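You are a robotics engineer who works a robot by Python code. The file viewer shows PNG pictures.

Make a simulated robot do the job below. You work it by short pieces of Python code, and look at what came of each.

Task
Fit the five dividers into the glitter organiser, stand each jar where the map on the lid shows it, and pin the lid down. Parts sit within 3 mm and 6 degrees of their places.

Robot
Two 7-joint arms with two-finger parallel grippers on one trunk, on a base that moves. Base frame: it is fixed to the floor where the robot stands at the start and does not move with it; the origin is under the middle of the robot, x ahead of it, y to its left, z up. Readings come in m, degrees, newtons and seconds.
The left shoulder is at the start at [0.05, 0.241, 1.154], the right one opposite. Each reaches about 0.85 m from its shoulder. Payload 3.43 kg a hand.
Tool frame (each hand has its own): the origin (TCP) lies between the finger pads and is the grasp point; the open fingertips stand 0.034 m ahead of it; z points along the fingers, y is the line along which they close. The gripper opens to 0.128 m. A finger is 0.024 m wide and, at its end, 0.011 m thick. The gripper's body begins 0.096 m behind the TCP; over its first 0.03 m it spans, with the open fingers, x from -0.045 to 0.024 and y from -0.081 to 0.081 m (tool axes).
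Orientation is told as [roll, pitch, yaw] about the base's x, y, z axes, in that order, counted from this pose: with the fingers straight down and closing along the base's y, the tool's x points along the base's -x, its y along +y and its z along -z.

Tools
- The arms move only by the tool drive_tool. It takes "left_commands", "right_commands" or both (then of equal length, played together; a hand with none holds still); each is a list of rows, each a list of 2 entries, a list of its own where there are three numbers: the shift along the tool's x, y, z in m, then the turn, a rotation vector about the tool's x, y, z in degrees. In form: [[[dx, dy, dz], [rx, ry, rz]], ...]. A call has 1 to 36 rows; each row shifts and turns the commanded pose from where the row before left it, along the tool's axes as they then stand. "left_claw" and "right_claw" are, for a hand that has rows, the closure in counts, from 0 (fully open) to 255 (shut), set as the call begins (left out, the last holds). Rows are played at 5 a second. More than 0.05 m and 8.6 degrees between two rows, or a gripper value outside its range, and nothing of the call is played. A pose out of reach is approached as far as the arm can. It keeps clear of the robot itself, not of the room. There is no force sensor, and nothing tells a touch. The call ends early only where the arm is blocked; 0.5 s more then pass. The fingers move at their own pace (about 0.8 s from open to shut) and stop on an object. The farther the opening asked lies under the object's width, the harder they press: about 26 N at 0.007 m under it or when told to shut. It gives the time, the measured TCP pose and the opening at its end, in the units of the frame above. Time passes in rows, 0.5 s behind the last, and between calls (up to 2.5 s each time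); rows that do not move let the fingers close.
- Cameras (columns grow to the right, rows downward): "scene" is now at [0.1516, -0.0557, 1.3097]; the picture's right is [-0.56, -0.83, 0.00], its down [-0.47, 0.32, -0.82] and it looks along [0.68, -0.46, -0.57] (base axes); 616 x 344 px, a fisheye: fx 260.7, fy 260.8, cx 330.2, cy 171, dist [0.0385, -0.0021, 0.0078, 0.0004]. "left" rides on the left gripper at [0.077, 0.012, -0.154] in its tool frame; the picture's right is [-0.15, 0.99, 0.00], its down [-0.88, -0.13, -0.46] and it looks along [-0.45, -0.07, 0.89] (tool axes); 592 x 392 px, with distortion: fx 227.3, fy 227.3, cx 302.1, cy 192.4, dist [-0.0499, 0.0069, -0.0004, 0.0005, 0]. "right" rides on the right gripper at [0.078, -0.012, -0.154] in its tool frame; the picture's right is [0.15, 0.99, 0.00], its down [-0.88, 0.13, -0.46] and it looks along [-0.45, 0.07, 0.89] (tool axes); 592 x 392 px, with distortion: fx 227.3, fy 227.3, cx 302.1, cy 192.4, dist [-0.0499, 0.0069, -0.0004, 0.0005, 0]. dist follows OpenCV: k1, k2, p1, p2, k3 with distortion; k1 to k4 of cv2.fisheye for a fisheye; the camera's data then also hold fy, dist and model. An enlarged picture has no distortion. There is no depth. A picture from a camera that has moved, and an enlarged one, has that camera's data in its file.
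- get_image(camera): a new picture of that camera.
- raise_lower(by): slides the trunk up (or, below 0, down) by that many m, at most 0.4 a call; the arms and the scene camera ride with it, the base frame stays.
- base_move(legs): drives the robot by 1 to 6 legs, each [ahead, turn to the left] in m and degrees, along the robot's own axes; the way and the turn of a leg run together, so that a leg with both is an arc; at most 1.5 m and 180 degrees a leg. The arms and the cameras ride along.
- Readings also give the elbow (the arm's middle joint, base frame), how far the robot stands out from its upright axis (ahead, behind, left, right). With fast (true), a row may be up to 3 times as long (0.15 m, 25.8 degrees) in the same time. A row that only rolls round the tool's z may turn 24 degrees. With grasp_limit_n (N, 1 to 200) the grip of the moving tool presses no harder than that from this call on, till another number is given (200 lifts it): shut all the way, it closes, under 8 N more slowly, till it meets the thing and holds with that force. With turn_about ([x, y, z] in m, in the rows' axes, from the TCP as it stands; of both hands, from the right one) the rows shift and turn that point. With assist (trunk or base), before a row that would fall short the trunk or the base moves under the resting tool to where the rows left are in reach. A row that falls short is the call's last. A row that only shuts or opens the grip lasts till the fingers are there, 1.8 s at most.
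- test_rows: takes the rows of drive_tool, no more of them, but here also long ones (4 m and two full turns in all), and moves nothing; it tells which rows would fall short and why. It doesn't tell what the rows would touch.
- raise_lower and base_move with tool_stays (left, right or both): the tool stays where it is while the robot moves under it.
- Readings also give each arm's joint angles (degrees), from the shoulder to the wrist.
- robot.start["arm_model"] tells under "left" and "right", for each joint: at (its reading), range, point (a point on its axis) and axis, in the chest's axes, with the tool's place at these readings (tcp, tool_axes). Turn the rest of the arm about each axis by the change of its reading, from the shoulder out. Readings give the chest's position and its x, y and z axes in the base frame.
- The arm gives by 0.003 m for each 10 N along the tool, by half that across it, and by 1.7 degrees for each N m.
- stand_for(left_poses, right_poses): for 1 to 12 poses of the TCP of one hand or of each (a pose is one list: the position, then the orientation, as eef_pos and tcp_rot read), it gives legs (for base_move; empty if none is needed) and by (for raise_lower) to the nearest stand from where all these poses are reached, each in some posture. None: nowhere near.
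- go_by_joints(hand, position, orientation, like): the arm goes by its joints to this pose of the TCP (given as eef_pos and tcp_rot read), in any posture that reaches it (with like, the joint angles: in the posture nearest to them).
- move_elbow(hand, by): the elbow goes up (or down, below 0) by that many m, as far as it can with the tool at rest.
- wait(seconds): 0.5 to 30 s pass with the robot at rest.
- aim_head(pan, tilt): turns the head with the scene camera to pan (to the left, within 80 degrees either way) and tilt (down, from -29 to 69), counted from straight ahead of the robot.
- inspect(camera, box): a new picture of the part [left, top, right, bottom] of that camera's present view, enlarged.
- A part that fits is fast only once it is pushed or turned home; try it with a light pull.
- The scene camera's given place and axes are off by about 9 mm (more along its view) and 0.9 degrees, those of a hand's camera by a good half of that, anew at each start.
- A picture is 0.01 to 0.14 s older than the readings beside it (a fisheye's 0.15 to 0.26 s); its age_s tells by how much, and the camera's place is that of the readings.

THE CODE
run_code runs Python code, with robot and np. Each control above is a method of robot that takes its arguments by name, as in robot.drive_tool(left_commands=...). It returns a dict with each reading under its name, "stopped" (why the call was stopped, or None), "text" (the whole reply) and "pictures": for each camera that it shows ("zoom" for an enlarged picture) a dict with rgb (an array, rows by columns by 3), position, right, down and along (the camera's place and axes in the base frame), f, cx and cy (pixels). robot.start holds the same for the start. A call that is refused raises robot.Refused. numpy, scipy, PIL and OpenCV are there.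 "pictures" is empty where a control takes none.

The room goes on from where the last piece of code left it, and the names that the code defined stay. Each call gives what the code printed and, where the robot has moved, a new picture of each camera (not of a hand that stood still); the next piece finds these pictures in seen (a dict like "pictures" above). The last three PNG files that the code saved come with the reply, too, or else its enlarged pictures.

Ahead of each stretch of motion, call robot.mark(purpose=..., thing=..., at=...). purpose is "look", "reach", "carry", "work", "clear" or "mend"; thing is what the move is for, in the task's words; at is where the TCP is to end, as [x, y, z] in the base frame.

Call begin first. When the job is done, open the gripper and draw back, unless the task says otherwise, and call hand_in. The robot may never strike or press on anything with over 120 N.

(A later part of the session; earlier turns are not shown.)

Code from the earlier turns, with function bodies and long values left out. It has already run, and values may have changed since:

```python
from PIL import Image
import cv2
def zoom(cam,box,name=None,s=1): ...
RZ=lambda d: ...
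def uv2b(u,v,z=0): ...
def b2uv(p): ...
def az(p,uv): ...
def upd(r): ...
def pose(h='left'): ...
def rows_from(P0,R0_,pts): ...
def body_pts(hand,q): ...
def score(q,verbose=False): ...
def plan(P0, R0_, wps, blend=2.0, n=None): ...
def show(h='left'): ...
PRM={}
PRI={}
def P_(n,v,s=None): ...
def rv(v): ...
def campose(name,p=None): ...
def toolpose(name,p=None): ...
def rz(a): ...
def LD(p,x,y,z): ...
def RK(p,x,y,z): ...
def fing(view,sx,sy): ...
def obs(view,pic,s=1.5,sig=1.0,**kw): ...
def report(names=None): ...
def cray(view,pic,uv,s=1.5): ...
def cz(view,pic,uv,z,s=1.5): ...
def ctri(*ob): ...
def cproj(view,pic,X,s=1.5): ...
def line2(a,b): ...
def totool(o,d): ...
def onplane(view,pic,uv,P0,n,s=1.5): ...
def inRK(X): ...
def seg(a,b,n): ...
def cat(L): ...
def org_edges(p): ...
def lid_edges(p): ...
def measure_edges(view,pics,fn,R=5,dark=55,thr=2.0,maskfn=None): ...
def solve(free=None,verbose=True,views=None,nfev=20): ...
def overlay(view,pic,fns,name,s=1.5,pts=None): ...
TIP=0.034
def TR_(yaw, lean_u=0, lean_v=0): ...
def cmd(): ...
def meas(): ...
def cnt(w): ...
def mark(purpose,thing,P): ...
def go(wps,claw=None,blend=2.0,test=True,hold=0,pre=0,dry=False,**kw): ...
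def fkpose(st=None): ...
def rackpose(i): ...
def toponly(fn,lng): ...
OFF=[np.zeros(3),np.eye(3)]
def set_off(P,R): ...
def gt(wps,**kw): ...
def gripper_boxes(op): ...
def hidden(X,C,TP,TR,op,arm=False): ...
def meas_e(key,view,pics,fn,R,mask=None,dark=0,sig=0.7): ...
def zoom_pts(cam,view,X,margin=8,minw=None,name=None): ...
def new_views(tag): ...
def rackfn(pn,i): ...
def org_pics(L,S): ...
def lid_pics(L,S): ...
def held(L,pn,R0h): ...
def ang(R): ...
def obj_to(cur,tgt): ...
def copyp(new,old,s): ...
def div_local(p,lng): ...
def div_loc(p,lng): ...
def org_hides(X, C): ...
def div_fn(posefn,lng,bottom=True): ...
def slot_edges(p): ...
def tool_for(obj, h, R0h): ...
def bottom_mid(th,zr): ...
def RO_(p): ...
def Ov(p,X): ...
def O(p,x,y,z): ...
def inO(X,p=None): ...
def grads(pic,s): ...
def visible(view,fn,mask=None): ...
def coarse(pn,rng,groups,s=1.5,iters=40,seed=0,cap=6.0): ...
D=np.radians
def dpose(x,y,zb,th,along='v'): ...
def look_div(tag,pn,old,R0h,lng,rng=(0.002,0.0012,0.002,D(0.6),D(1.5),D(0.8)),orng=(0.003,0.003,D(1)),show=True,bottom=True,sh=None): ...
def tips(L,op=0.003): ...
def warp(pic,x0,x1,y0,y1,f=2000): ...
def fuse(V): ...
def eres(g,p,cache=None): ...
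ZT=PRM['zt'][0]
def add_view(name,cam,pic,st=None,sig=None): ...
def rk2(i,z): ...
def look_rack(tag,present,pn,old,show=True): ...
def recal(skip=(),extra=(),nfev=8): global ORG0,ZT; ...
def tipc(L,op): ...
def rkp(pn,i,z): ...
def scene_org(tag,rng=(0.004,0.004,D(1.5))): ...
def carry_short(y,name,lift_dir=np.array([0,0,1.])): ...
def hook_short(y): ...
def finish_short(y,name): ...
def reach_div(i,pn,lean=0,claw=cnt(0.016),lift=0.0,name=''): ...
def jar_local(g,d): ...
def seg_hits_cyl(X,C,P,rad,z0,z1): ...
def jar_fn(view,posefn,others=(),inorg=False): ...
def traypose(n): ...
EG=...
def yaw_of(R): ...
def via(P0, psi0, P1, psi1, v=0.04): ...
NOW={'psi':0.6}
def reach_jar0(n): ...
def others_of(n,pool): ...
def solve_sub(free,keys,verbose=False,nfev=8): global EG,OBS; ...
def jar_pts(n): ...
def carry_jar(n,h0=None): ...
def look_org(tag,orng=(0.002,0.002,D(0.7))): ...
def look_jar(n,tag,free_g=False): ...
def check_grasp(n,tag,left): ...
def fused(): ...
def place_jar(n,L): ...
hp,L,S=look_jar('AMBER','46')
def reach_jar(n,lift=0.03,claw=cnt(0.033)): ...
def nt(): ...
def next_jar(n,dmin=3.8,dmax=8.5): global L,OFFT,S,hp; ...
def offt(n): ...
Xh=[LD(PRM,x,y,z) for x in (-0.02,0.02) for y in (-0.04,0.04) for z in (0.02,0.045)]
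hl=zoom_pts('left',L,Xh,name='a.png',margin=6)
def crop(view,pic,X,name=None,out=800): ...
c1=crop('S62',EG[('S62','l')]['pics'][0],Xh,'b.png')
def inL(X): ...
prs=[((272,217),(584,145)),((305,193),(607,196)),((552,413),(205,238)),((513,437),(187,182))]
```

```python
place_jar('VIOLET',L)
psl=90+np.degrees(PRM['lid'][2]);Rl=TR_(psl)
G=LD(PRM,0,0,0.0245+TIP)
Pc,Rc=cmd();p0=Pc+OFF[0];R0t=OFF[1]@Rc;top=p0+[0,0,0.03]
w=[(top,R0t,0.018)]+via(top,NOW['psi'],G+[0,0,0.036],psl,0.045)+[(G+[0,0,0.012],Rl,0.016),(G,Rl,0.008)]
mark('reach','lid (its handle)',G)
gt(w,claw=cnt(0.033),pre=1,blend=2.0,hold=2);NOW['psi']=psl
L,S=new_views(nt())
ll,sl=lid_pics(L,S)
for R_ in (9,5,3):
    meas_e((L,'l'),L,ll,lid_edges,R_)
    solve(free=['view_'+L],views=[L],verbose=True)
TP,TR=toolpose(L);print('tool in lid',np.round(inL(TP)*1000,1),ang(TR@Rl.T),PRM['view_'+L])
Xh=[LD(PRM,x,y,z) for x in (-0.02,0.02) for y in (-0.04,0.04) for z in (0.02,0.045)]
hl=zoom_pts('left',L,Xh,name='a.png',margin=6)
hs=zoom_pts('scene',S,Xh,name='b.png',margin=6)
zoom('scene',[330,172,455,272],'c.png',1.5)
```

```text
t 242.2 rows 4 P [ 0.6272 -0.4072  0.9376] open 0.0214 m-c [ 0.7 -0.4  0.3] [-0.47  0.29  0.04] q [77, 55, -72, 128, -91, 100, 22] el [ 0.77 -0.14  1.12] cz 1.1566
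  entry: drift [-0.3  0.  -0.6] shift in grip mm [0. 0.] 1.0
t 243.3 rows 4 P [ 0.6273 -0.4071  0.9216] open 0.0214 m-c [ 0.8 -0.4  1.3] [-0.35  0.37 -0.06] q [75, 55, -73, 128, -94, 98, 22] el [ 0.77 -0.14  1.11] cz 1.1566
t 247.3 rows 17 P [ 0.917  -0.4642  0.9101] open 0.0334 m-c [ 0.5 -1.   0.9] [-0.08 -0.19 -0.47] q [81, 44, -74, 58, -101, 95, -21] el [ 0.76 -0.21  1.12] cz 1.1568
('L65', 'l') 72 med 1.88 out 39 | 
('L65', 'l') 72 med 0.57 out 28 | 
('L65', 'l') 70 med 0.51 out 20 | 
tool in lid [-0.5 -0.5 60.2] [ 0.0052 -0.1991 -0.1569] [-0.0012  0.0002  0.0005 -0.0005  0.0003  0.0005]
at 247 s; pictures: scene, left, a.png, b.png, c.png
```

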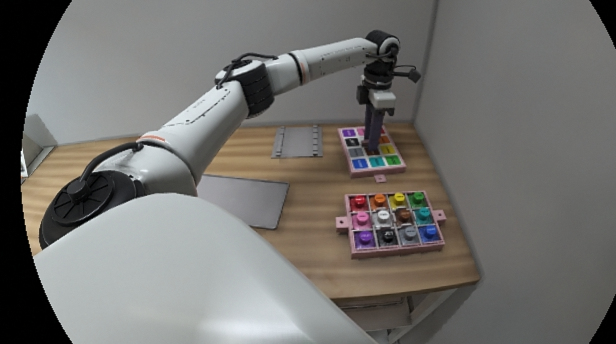

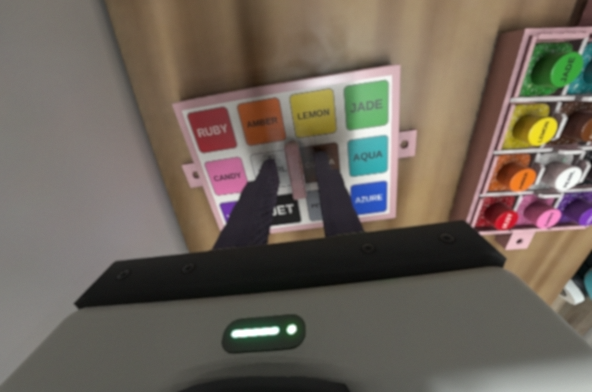

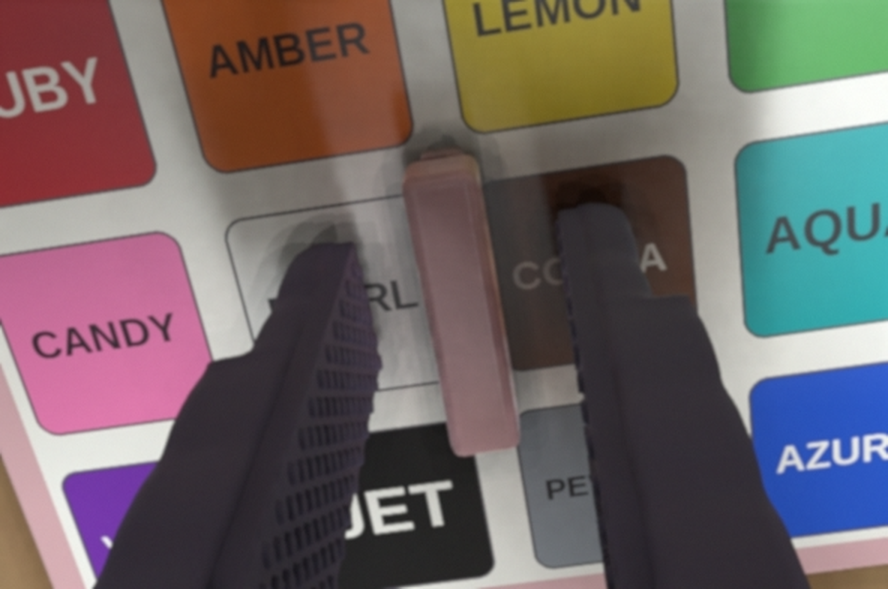

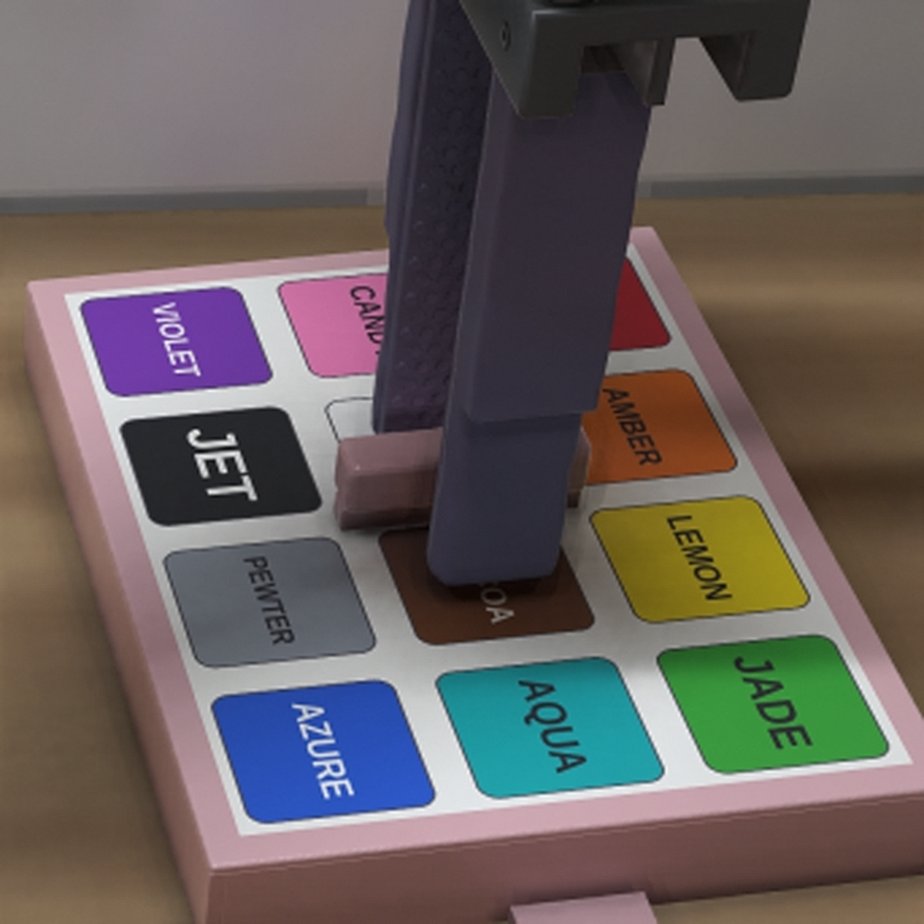

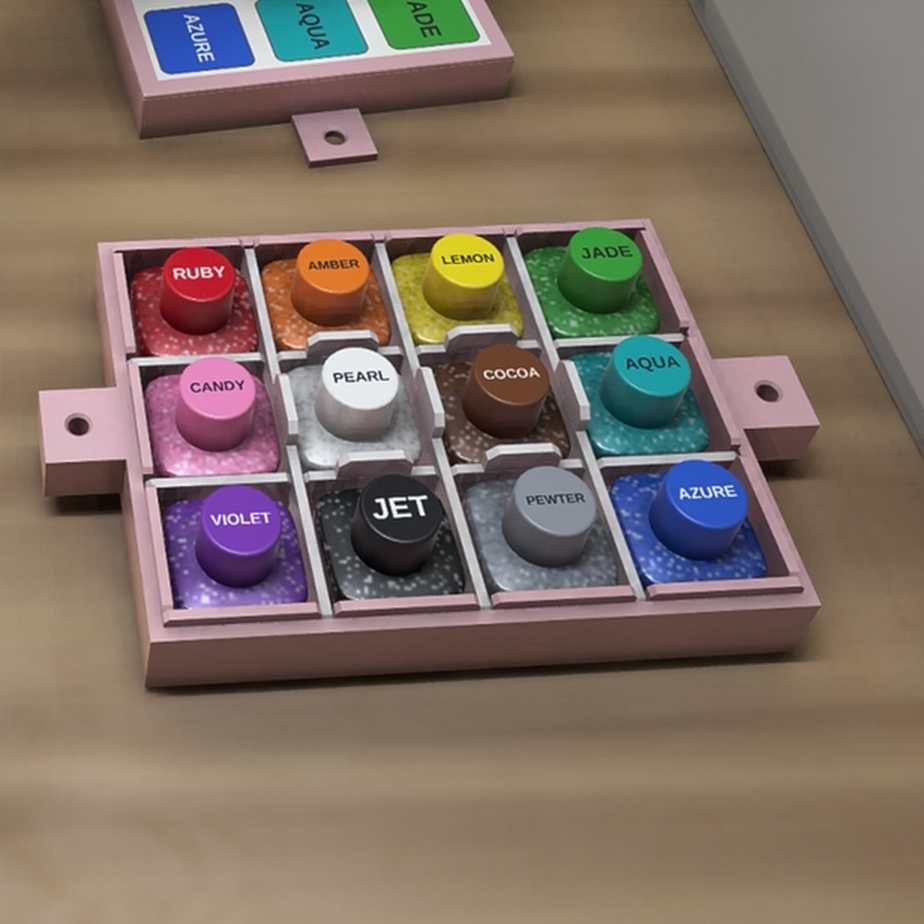

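```python
overlay(L,ll[0],[lid_edges],'a.png')
e1=zoom_pts('left',L,[LD(PRM,x,y,0.002) for x in (-0.12,-0.085) for y in (-0.018,0.018)],name='b.png',margin=2)
e2=zoom_pts('left',L,[LD(PRM,x,y,0.002) for x in (0.12,0.085) for y in (-0.018,0.018)],name='c.png',margin=2)
```

```text
at 247 s; pictures: a.png, b.png, c.png
```

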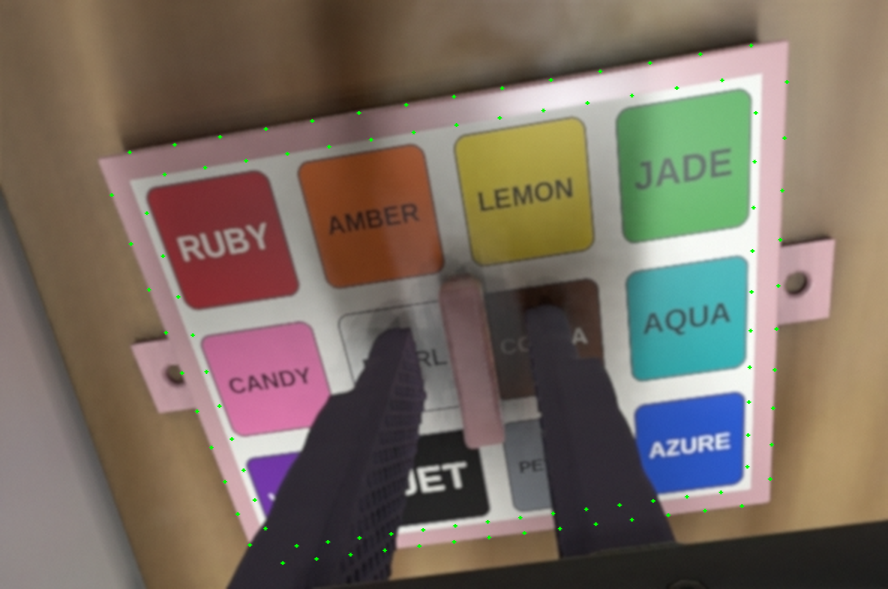

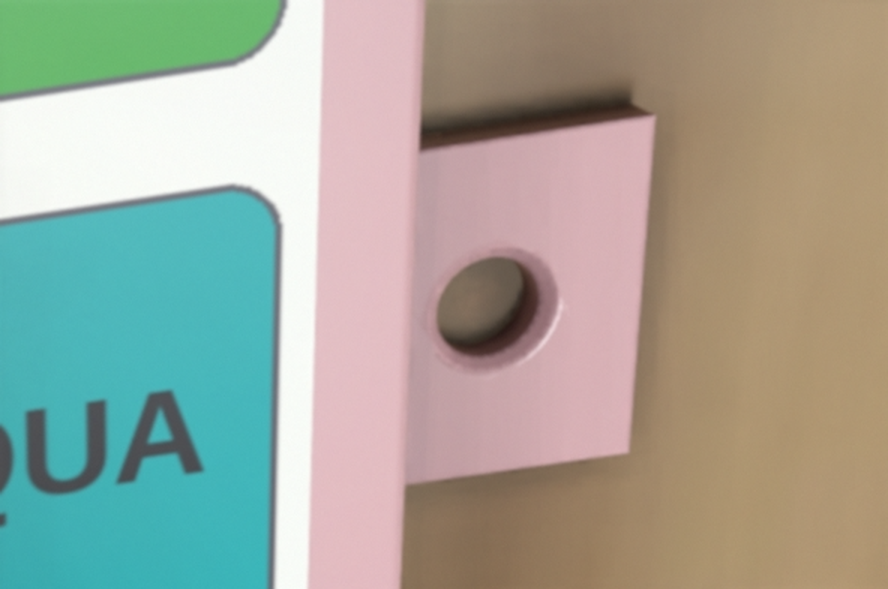

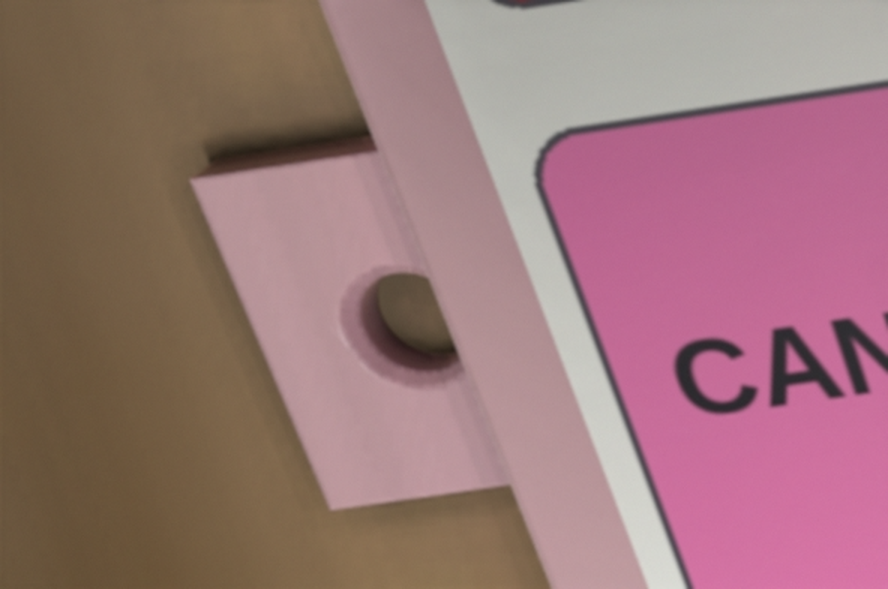

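```python
P_('lg',[0.0935,0.0715,0.0211,0.0865,0.0645,0.013,0.1175,0.003,0.1065,0.0045],[0.001]*10)
def circ(c,r,n):
    t=np.arange(n)*2*np.pi/n;return np.array(c)+r*np.c_[np.cos(t),np.sin(t),0*t],np.c_[-np.sin(t),np.cos(t),0*t]
def lid_model(p):
    a,b,H,la,lb,e,ee,te,hx,hr=p['lg'];L=[]
    for s in (1,-1):
        L+=[seg((-a+0.003,s*b,H),(a-0.003,s*b,H),18),seg((s*a,-b+0.003,H),(s*a,b-0.003,H),14)]
        L+=[seg((-la+0.003,s*lb,H),(la-0.003,s*lb,H),14),seg((s*la,-lb+0.003,H),(s*la,lb-0.003,H),10)]
        L+=[seg((-a+0.003,s*b,0),(a-0.003,s*b,0),12),seg((s*ee,-e+0.002,te),(s*ee,e-0.002,te),5),circ((s*hx,0,te),hr,10)]
        for t in (1,-1):
            L+=[seg((s*a,t*(e+0.003),0),(s*a,t*(b-0.003),0),4),seg((s*(a+0.002),t*e,te),(s*(ee-0.002),t*e,te),5),seg((s*a,t*b,0.003),(s*a,t*b,H-0.003),3)]
    return cat(L)
def lid_boxes(p,m=0.0003):
    a,b,H,la,lb,e,ee,te,hx,hr=p['lg']
    return [(np.array([-a+m,-b+m,m]),np.array([a-m,b-m,H-m])),(np.array([-ee+m,-e+m,m]),np.array([ee-m,e-m,te-m])),(np.array([-0.006,-0.026,H]),np.array([0.006,0.026,0.039]))]
def blocked(X,C,pose,B):
    P,R=pose;o=R.T@(C-P);d=R.T@(X-P)-o
    with np.errstate(divide='ignore',invalid='ignore'):
        for lo,hi in B:
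            t0,t1=(lo-o)/d,(hi-o)/d;a=np.minimum(t0,t1).max();b=np.maximum(t0,t1).min()
            if a<b and b>0 and a<1: return True
    return False
def lid_fn(pose,bottom=True):
    def fn(p):
        X,T=lid_model(p);P,R=pose(p);return P+X@R.T,T@R.T
    Z=lid_model(PRM)[0][:,2]
    fn.mask=lambda i,X,C:(bottom or Z[i]>1e-4) and not blocked(X,C,pose(PRM),lid_boxes(PRM))
    return fn
lid_on_table=lambda p:(LD(p,0,0,0),rz(p['lid'][2]))
FT=lid_fn(lid_on_table,bottom=False)
def lid_zooms(L,S,pose):
    P,R=pose(PRM);c=lambda x0,x1,y0,y1:[P+R@[x,y,z] for x in (x0,x1) for y in (y0,y1) for z in (0,0.021)]
    lp=[zoom_pts('left',L,c(x0,x1,y0,y1),margin=4) for x0,x1 in ((-0.12,0),(0,0.12)) for y0,y1 in ((-0.073,0.015),(-0.015,0.073))]
    sp=[zoom_pts('scene',S,c(x0,x1,-0.073,0.073),margin=4) for x0,x1 in ((-0.12,0),(0,0.12))]
    return [p for p in lp if p],[p for p in sp if p]
lp,sp=lid_zooms(L,S,lid_on_table)
olp,osp=org_pics(L,S)
PRM['view_'+L][:]=0
print(PRM['org'],PRM['lid'])
for R_ in (6,4,3):
    meas_e((L,'l'),L,lp+[e1,e2],FT,R_+2);meas_e((S,'l'),S,sp,FT,R_)
    meas_e((L,'o'),L,olp,org_edges,R_+2);meas_e((S,'o'),S,osp,org_edges,R_)
    solve(free=['view_'+L,'view_'+S,'lg','lid','org'],views=[L,S])
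print(PRM['lg']*1000,PRM['lid'],PRM['org'],PRM['view_'+L]*1000,PRM['view_'+S]*1000)
overlay(L,e1,[FT],'a.png');overlay(S,sp[0],[FT],'b.png');overlay(S,osp[0],[org_edges],'c.png')
TP,TR=toolpose(L);print('tool in lid',np.round(inL(TP)*1000,1),ang(TR@TR_(90+np.degrees(PRM['lid'][2])).T))
```

```text
[ 0.6728 -0.4723  0.01  ] [ 0.9169 -0.4631  0.1076]
('L65', 'l') 131 med 0.87 out 47 | ('S65', 'l') 135 med 0.38 out 12 | ('L65', 'o') 82 med 0.28 out 0 | ('S65', 'o') 174 med 0.12 out 1 | 
('L65', 'l') 130 med 0.67 out 41 | ('S65', 'l') 135 med 0.39 out 11 | ('L65', 'o') 84 med 0.29 out 1 | ('S65', 'o') 174 med 0.1 out 1 | 
('L65', 'l') 125 med 0.62 out 35 | ('S65', 'l') 134 med 0.38 out 10 | ('L65', 'o') 84 med 0.29 out 1 | ('S65', 'o') 174 med 0.1 out 1 | 
[ 93.4299  71.4828  21.4306  85.4566  64.4995  12.9766 117.8646   2.4093 105.9809   4.2336] [ 0.9171 -0.4635  0.1068] [ 0.6732 -0.4726  0.0098] [ 0.0141 -0.003  -0.0979 -0.1734  1.9482  0.0915] [-0.0662  0.0097 -0.1017 -0.3295 -0.774  -0.3875]
tool in lid [ 0.6 -0.4 59.7] [ 0.0257 -0.1038 -0.1315]
at 247 s; pictures: a.png, b.png, c.png
```

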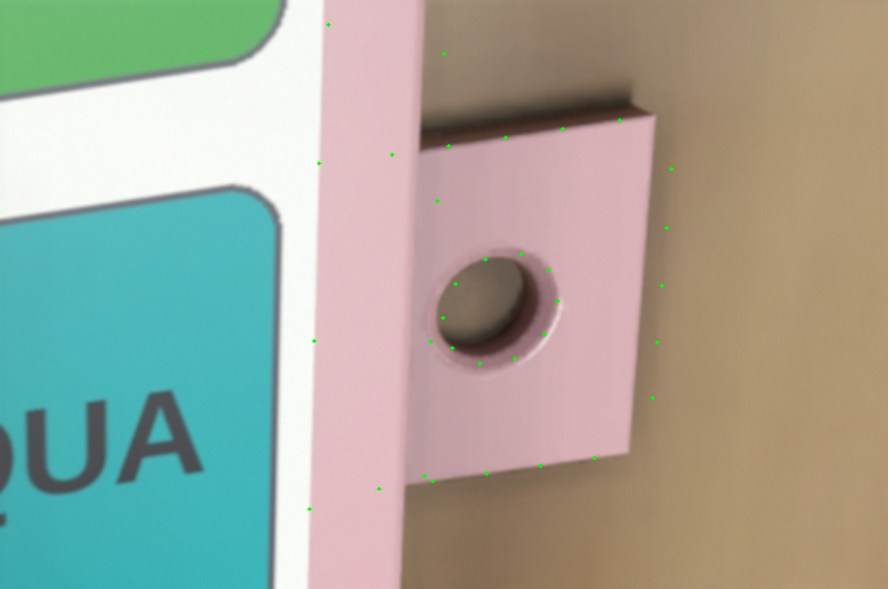

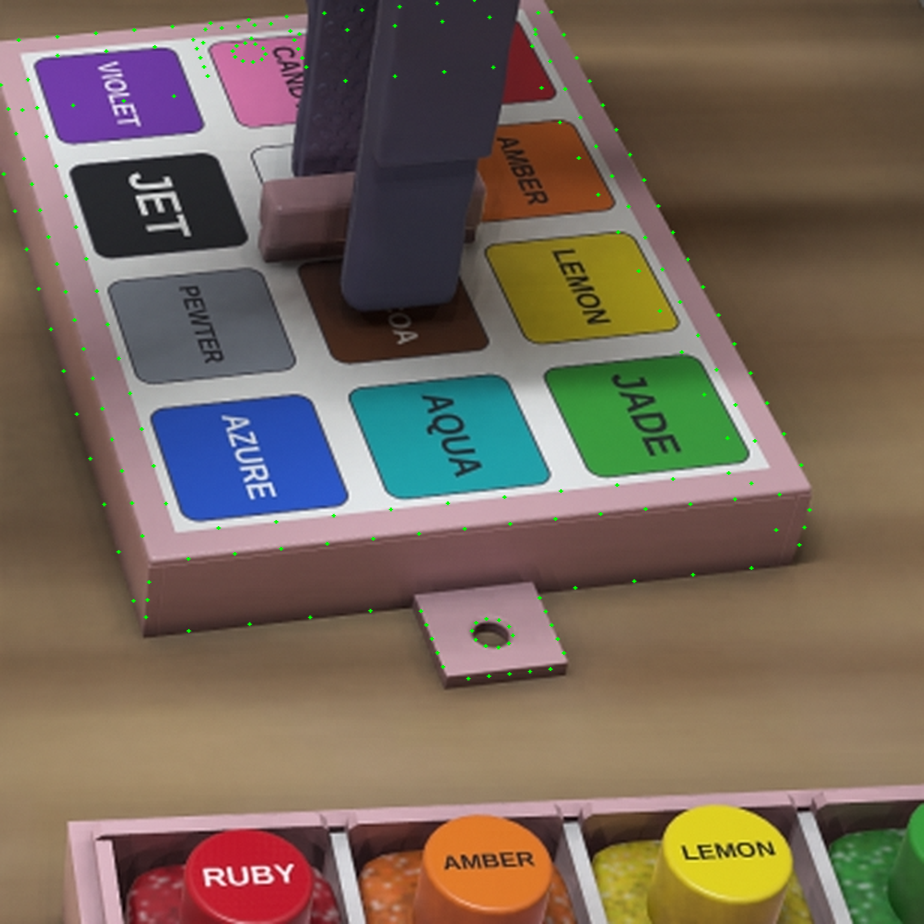

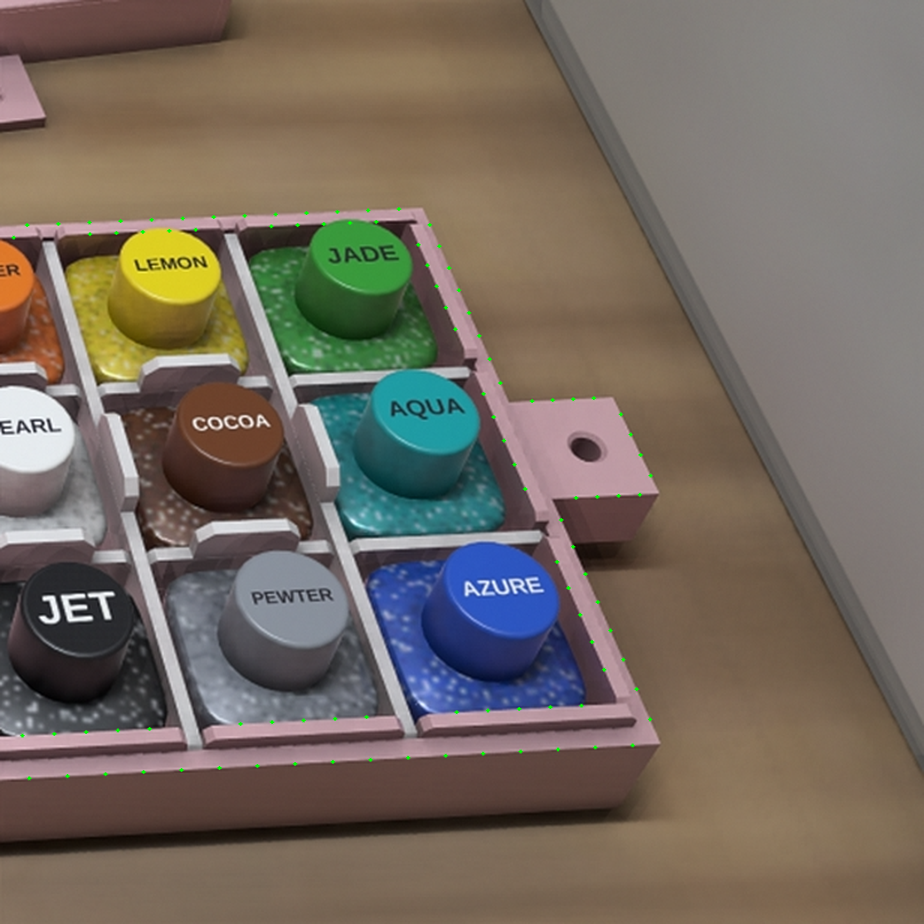

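```python
PRM['lg']=PRI['lg'][0].copy();PRM['view_'+L][:]=0;PRM['view_'+S][:]=0
for R_ in (5,3):
    meas_e((L,'o'),L,olp,org_edges,R_+2);meas_e((S,'o'),S,osp,org_edges,R_)
    solve_sub(['view_'+L,'view_'+S,'org'],[(L,'o'),(S,'o')])
print(coarse('lid',(0.003,0.002,D(0.5)),[(L,lp,FT),(S,sp,FT)],iters=20),PRM['lid'])
for R_ in (4,3,3):
    meas_e((L,'l'),L,lp,FT,R_+2);meas_e((S,'l'),S,sp,FT,R_)
    meas_e((L,'o'),L,olp,org_edges,R_+2);meas_e((S,'o'),S,osp,org_edges,R_)
    solve(free=['view_'+L,'view_'+S,'lg','lid','org'],views=[L,S])
print(PRM['lg']*1000,PRM['lid'],PRM['org'],PRM['view_'+L]*1000,PRM['view_'+S]*1000)
overlay(L,e1,[FT],'a.png');overlay(S,sp[0],[FT],'b.png');overlay(L,ll[0],[FT],'c.png')
TP,TR=toolpose(L);print('tool in lid',np.round(inL(TP)*1000,1),ang(TR@TR_(90+np.degrees(PRM['lid'][2])).T))
```

```text
(np.float64(-774.1441162552399), np.float64(-672.882031338081)) [ 0.9179 -0.4632  0.1061]
('L65', 'l') 131 med 0.35 out 17 | ('S65', 'l') 134 med 0.45 out 13 | ('L65', 'o') 84 med 0.28 out 1 | ('S65', 'o') 174 med 0.09 out 1 | 
('L65', 'l') 131 med 0.36 out 13 | ('S65', 'l') 135 med 0.44 out 11 | ('L65', 'o') 84 med 0.28 out 1 | ('S65', 'o') 174 med 0.09 out 1 | 
('L65', 'l') 133 med 0.37 out 14 | ('S65', 'l') 135 med 0.46 out 11 | ('L65', 'o') 84 med 0.29 out 1 | ('S65', 'o') 174 med 0.09 out 1 | 
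[ 93.1348  71.5524  20.9111  86.5462  64.5945  13.0426 117.3737   2.0035 106.9031   4.065 ] [ 0.918  -0.4632  0.1071] [ 0.6732 -0.4725  0.0103] [-0.0178  0.0226 -0.0522  0.2088  1.5208 -0.1546] [ 0.0947 -0.1199  0.2018 -0.2019 -0.0569  0.3772]
tool in lid [-0.4 -0.6 59.7] [ 0.0476 -0.1283 -0.161 ]
at 247 s; pictures: a.png, b.png, c.png
```

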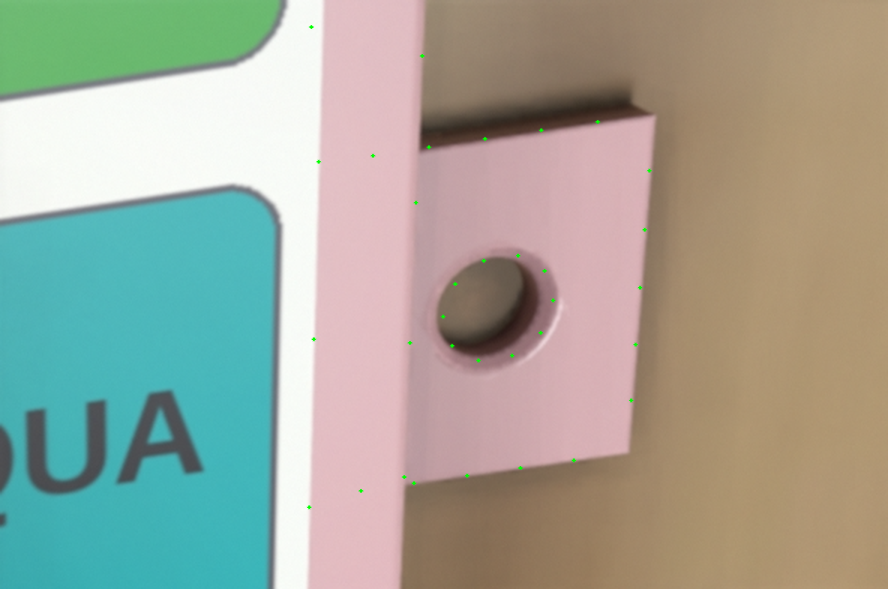

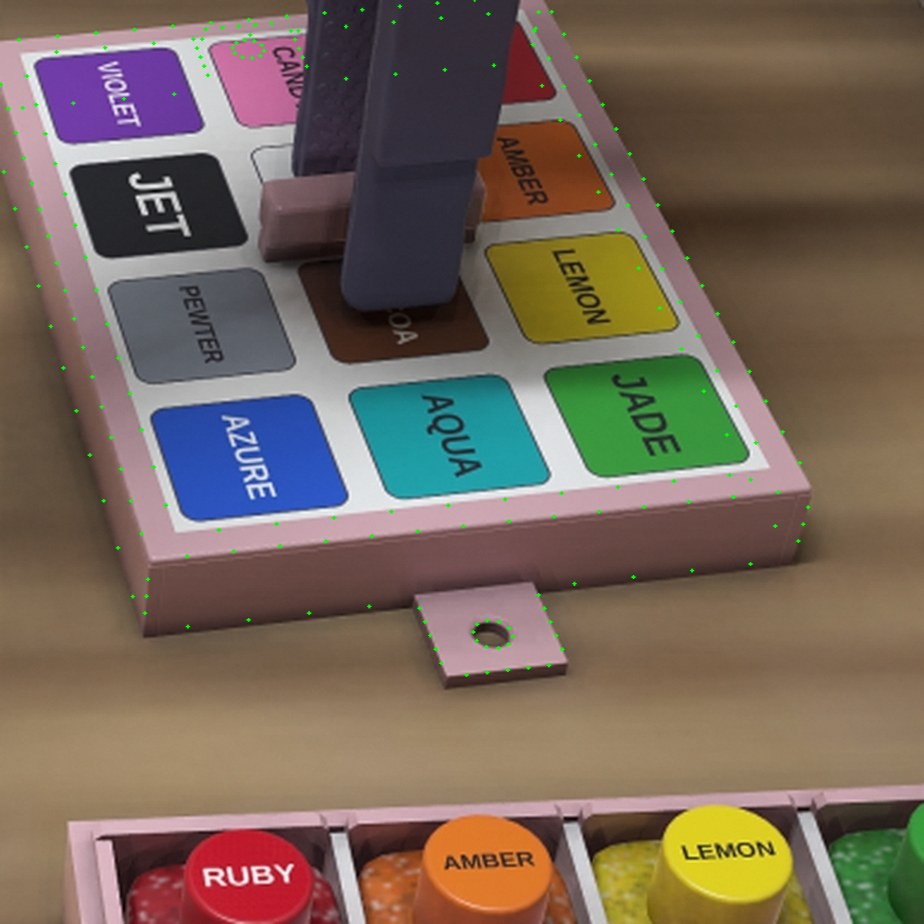

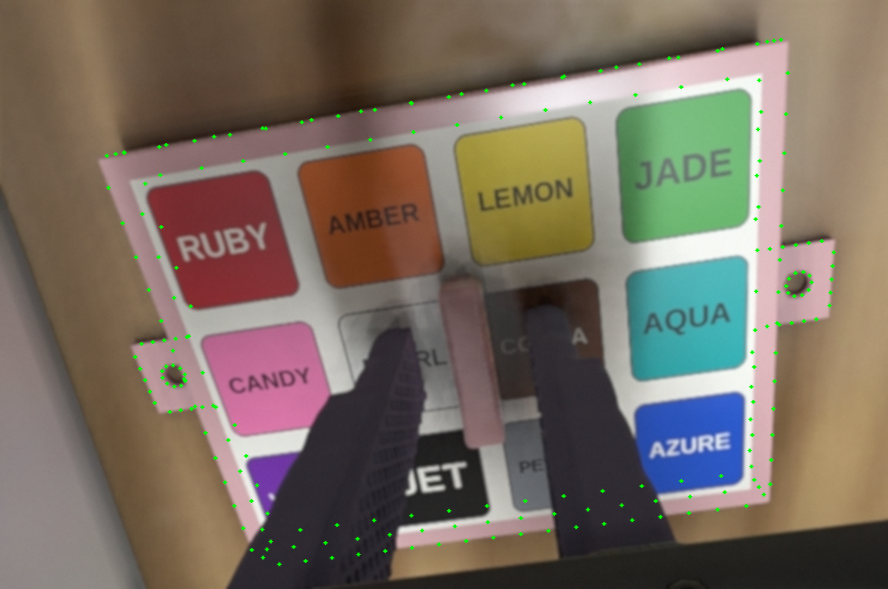

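```python
def lid_model(p):
    a,b,H,la,lb,e,ee,te,hx,hr=p['lg'];L=[]
    for s in (1,-1):
        L+=[seg((-a+0.003,s*b,H),(a-0.003,s*b,H),18),seg((s*a,-b+0.003,H),(s*a,b-0.003,H),14)]
        L+=[seg((-la+0.003,s*lb,H),(la-0.003,s*lb,H),14),seg((s*la,-lb+0.003,H),(s*la,lb-0.003,H),10)]
        L+=[seg((-a+0.003,s*b,0),(a-0.003,s*b,0),12),seg((s*ee,-e+0.002,te),(s*ee,e-0.002,te),5)]
        for t in (1,-1):
            L+=[seg((s*a,t*(e+0.003),0),(s*a,t*(b-0.003),0),4),seg((s*(a+0.002),t*e,te),(s*(ee-0.002),t*e,te),5),seg((s*a,t*b,0.003),(s*a,t*b,H-0.003),3)]
    return cat(L)
FT=lid_fn(lid_on_table,bottom=False);PRM['lg'][7]=0.003
for R_ in (3,2):
    meas_e((L,'l'),L,lp,FT,R_+2);meas_e((S,'l'),S,sp,FT,R_)
    solve(free=['view_'+L,'view_'+S,'lg','lid','org'],views=[L,S])
print(PRM['lg']*1000,PRM['lid'],PRM['org'])
TP,TR=toolpose(L);hL=np.r_[TR.T@(LD(PRM,0,0,0)-TP),0,0,0];hL[1]=0;R0L=TR_(90).T@np.eye(3);print(hL)
lidT=lambda z:(O(PRM,0,0,z),rz(PRM['org'][2]+np.pi/2))
hov=tool_for(lidT(0.0375),hL,R0L);psq=180+np.degrees(PRM['org'][2])
print(ang(hov[1]@TR_(psq).T))
Pc,Rc=cmd();p0=Pc+OFF[0];R0t=OFF[1]@Rc;top=p0+[0,0,0.064]
w=[(p0+[0,0,0.012],R0t,0.012),(top,R0t,0.03)]+[(hov[0]+[0,0,0.028],hov[1],0.03,7.0),hov+(0.01,)]
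mark('carry','lid onto the organiser',hov[0]-[0,0,0.0113])
gt(w,claw=255,pre=1,blend=2,hold=2);NOW['psi']=psq;LIDTHERE=False
```

```text
('L65', 'l') 114 med 0.33 out 8 | ('S65', 'l') 125 med 0.44 out 8 | ('L65', 'o') 84 med 0.29 out 1 | ('S65', 'o') 174 med 0.09 out 1 | 
('L65', 'l') 114 med 0.33 out 8 | ('S65', 'l') 125 med 0.44 out 8 | ('L65', 'o') 84 med 0.29 out 1 | ('S65', 'o') 174 med 0.09 out 1 | 
[ 93.1501  71.5477  20.9142  86.562   64.5898  13.0416 117.376    2.0699 106.5      4.5   ] [ 0.918  -0.4633  0.107 ] [ 0.6732 -0.4724  0.0102]
[-0.0005  0.      0.0597  0.      0.      0.    ]
[ 0.  0. -0.]
t 252.7 rows 23 P [ 0.6728 -0.4724  0.9491] open 0.0111 m-c [-0.5  0.1  1.2] [-0.3  -0.1  -0.39] q [84, 46, -76, 109, -91, 100, 113] el [ 0.77 -0.19  1.13] cz 1.1507
at 253 s; pictures: scene, left
```

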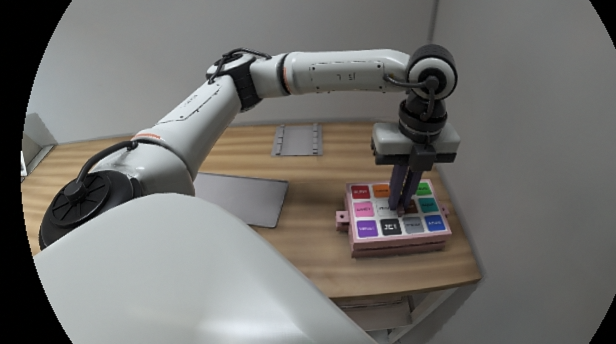

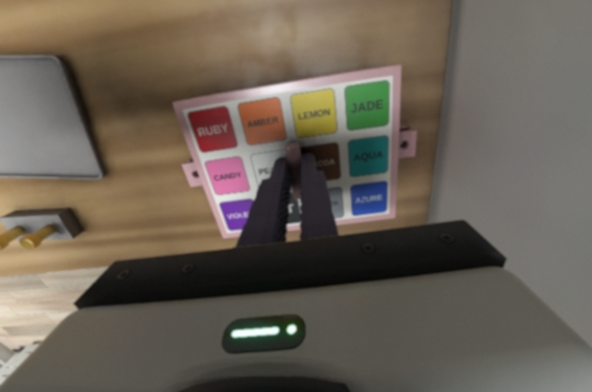

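```python
def org_out(p):
    a,b=p['ab'];H=p['H'][0];e,ee,_=p['ear'];L=[]
    for s in (1,-1):
        L.append(seg((s*b,-a+0.002,H),(s*b,a-0.002,H),24))
        for t in (1,-1):
            L.append(seg((t*(e+0.002),s*a,H),(t*(b-0.002),s*a,H),8))
            L.append(seg((t*e,s*(a+0.003),H),(t*e,s*(ee-0.002),H),6))
            L.append(seg((t*b,s*a,0.004),(t*b,s*a,H-0.003),4))
            L.append(seg((t*e,s*ee,0.008),(t*e,s*ee,H-0.003),3))
        L.append(seg((-e+0.002,s*ee,H),(e-0.002,s*ee,H),6))
    X,T=cat(L); return Ov(p,X),T@rz(p['org'][2]).T
def org_boxes(p,m=0.0003):
    a,b=p['ab'];H=p['H'][0];e,ee,_=p['ear']
    return [(np.array([-b+m,-a+m,m]),np.array([b-m,a-m,H-m])),(np.array([-e+m,-ee+m,m]),np.array([e-m,ee-m,H-m])),(np.array([-0.0675,-0.0895,m]),np.array([0.0675,0.0895,0.0302]))]
def org_fn(lidpose):
    fn=lambda p:org_out(p)
    fn.mask=lambda i,X,C:not blocked(X,C,(O(PRM,0,0,0),RO_(PRM)),org_boxes(PRM)) and not blocked(X,C,lidpose(PRM),lid_boxes(PRM,-0.0006))
    return fn
def look_lid(tag,h):
    L,S=new_views(tag);pn='hl'+tag;P_(pn,h.copy(),[0.001,0.0006,0.001,D(0.5),D(1.5),D(0.5)])
    hp=held(L,pn,R0L);FL=lid_fn(hp);FO=org_fn(hp)
    lp,sp=lid_zooms(L,S,hp)
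    c=lambda x0,x1,y0,y1:[O(PRM,x,y,z) for x in (x0,x1) for y in (y0,y1) for z in (0,0.045)]
    so=[zoom_pts('scene',S,c(-0.075,0.03,y0,y1),margin=3) for y0,y1 in ((-0.12,-0.03),(0.03,0.12))]
    lo=[zoom_pts('left',L,c(-0.02,0.02,y0,y1),margin=3) for y0,y1 in ((-0.12,-0.09),(0.09,0.12))]
    o0=PRM['org'].copy()
    for R_ in (4,3):
        meas_e((S,'o'),S,so+sp,FO,R_);solve_sub(['view_'+S],[(S,'o')])
    coarse(pn,(0.0015,0.001,0.0015,D(0.5),D(1),D(0.5)),[(L,lp,FL)],iters=15)
    for R_ in (4,3,3):
        meas_e((L,'h'),L,lp,FL,R_+1);meas_e((S,'h'),S,sp+so,FL,R_);meas_e((S,'o'),S,so+sp,FO,3);meas_e((L,'o'),L,lo,FO,2*R_)
        solve(free=[pn,'view_'+L,'view_'+S],views=[L,S],verbose=R_==3)
    P,R=hp(PRM)
    print('lid in hand',np.round(PRM[pn]*([1000]*3+[57.3]*3),2),'rel org',np.round(inO(P)*1000,2),'rot',np.round(ang(RO_(PRM).T@R@RZ(-90)),2),'views',np.round(PRM['view_'+L]*1000,1),np.round(PRM['view_'+S]*1000,1))
    print('tool-cmd',np.round((toolpose(L)[0]-cmd()[0])*1000,1))
    overlay(S,so[0],[FL,FO],'a.png');overlay(S,so[1],[FL,FO],'b.png')
    Image.fromarray(np.hstack([overlay(L,p,[FL,FO],None,1.0) for p in lo])).save('c.png')
    return hp,L,S,pn
hp,L,S,pn=look_lid(nt(),hL)
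```

```text
('S66', 'o') 70 med 0.24 out 7 | ('L66', 'h') 127 med 0.25 out 1 | ('S66', 'h') 151 med 0.59 out 16 | ('L66', 'o') 9 med 0.47 out 1 | 
('S66', 'o') 70 med 0.25 out 7 | ('L66', 'h') 127 med 0.24 out 1 | ('S66', 'h') 152 med 0.57 out 15 | ('L66', 'o') 9 med 0.47 out 1 | 
lid in hand [-0.48  0.02 59.71 -0.15 -0.1   0.23] rel org [ 0.16 -0.25 37.4 ] rot [-0.22  0.   -0.22] views [ 0.1 -0.1 -0.4 -0.3 -0.2  0.6] [ 0.4 -0.8 -0.3  1.7 -0.6 -0.2]
tool-cmd [ 0.4 -0.1  0.4]
at 253 s; pictures: a.png, b.png, c.png
```

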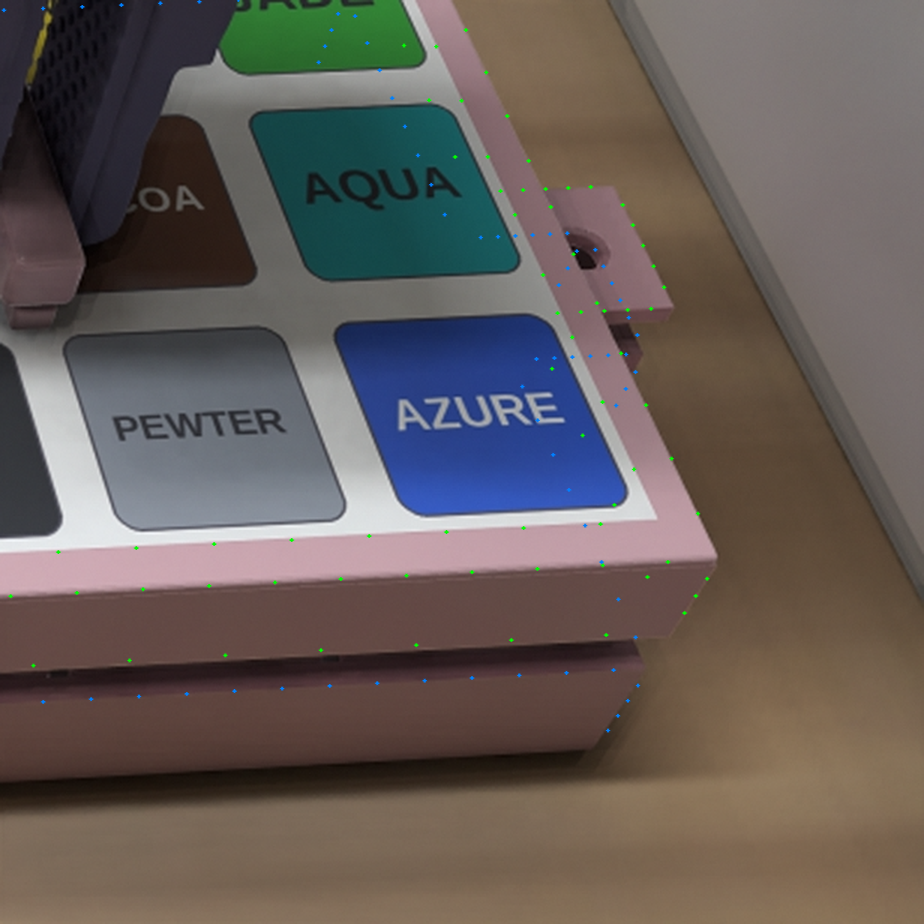

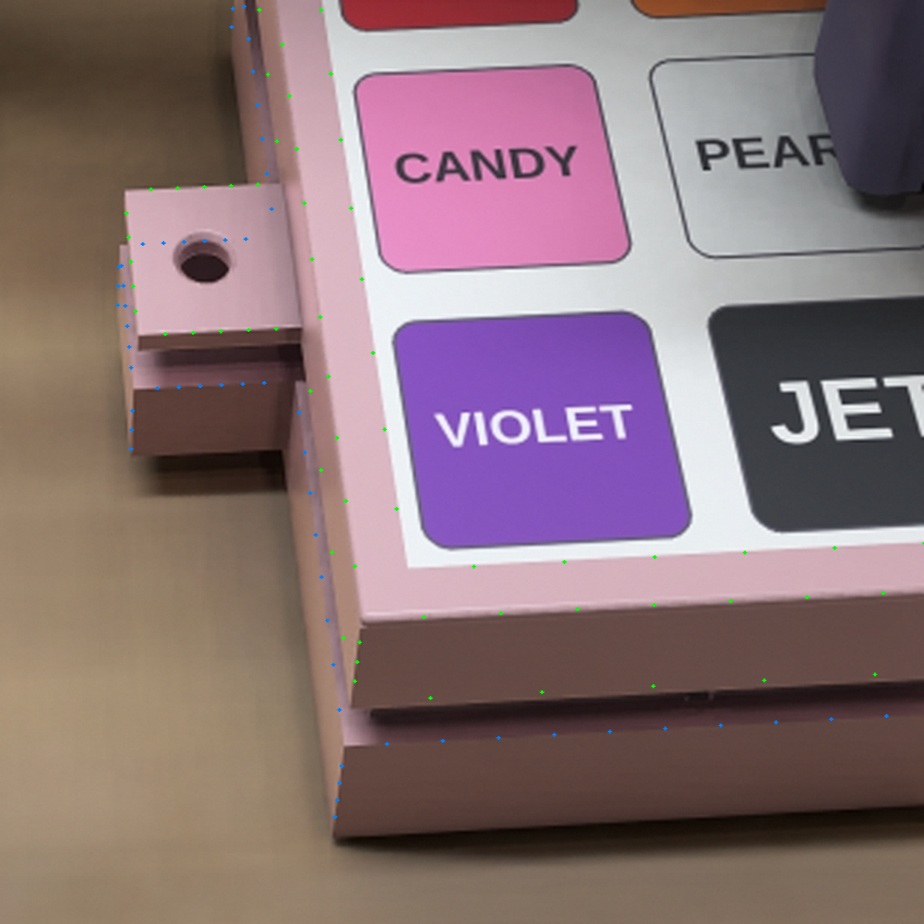

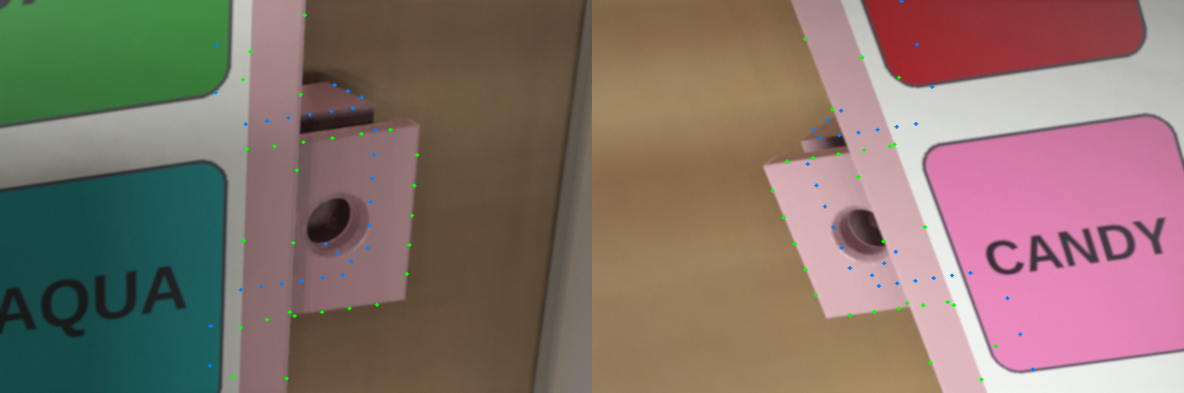

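```python
cur=hp(PRM)
w1=obj_to(cur,lidT(0.0322))
go([w1+(0.002,1.0)],blend=0.5,hold=2)
hp,L,S,pn=look_lid(nt(),PRM[pn])
```

```text
t 254.0 rows 6 P [ 0.674  -0.472   0.9432] open 0.0111 m-c [0.9 0.6 0.5] [-0.51 -0.1  -0.01] q [83, 46, -76, 109, -92, 100, 113] el [ 0.76 -0.19  1.13] cz 1.1507
('S67', 'o') 72 med 0.49 out 5 | ('L67', 'h') 127 med 0.28 out 0 | ('S67', 'h') 154 med 0.59 out 17 | ('L67', 'o') 8 med 0.58 out 1 | 
('S67', 'o') 72 med 0.48 out 4 | ('L67', 'h') 127 med 0.29 out 0 | ('S67', 'h') 154 med 0.58 out 17 | ('L67', 'o') 8 med 0.57 out 1 | 
lid in hand [-0.48  0.07 59.75 -0.03 -0.11  0.22] rel org [ 0.67 -0.4  32.06] rot [-0.05 -0.04  0.26] views [ 0.5 -0.4 -0.6  0.3 -0.6 -0.7] [ 0.7 -1.5 -0.6  4.1 -0.4 -1.7]
tool-cmd [ 1.1 -0.2  0.3]
at 254 s; pictures: scene, left, a.png, b.png, c.png
```

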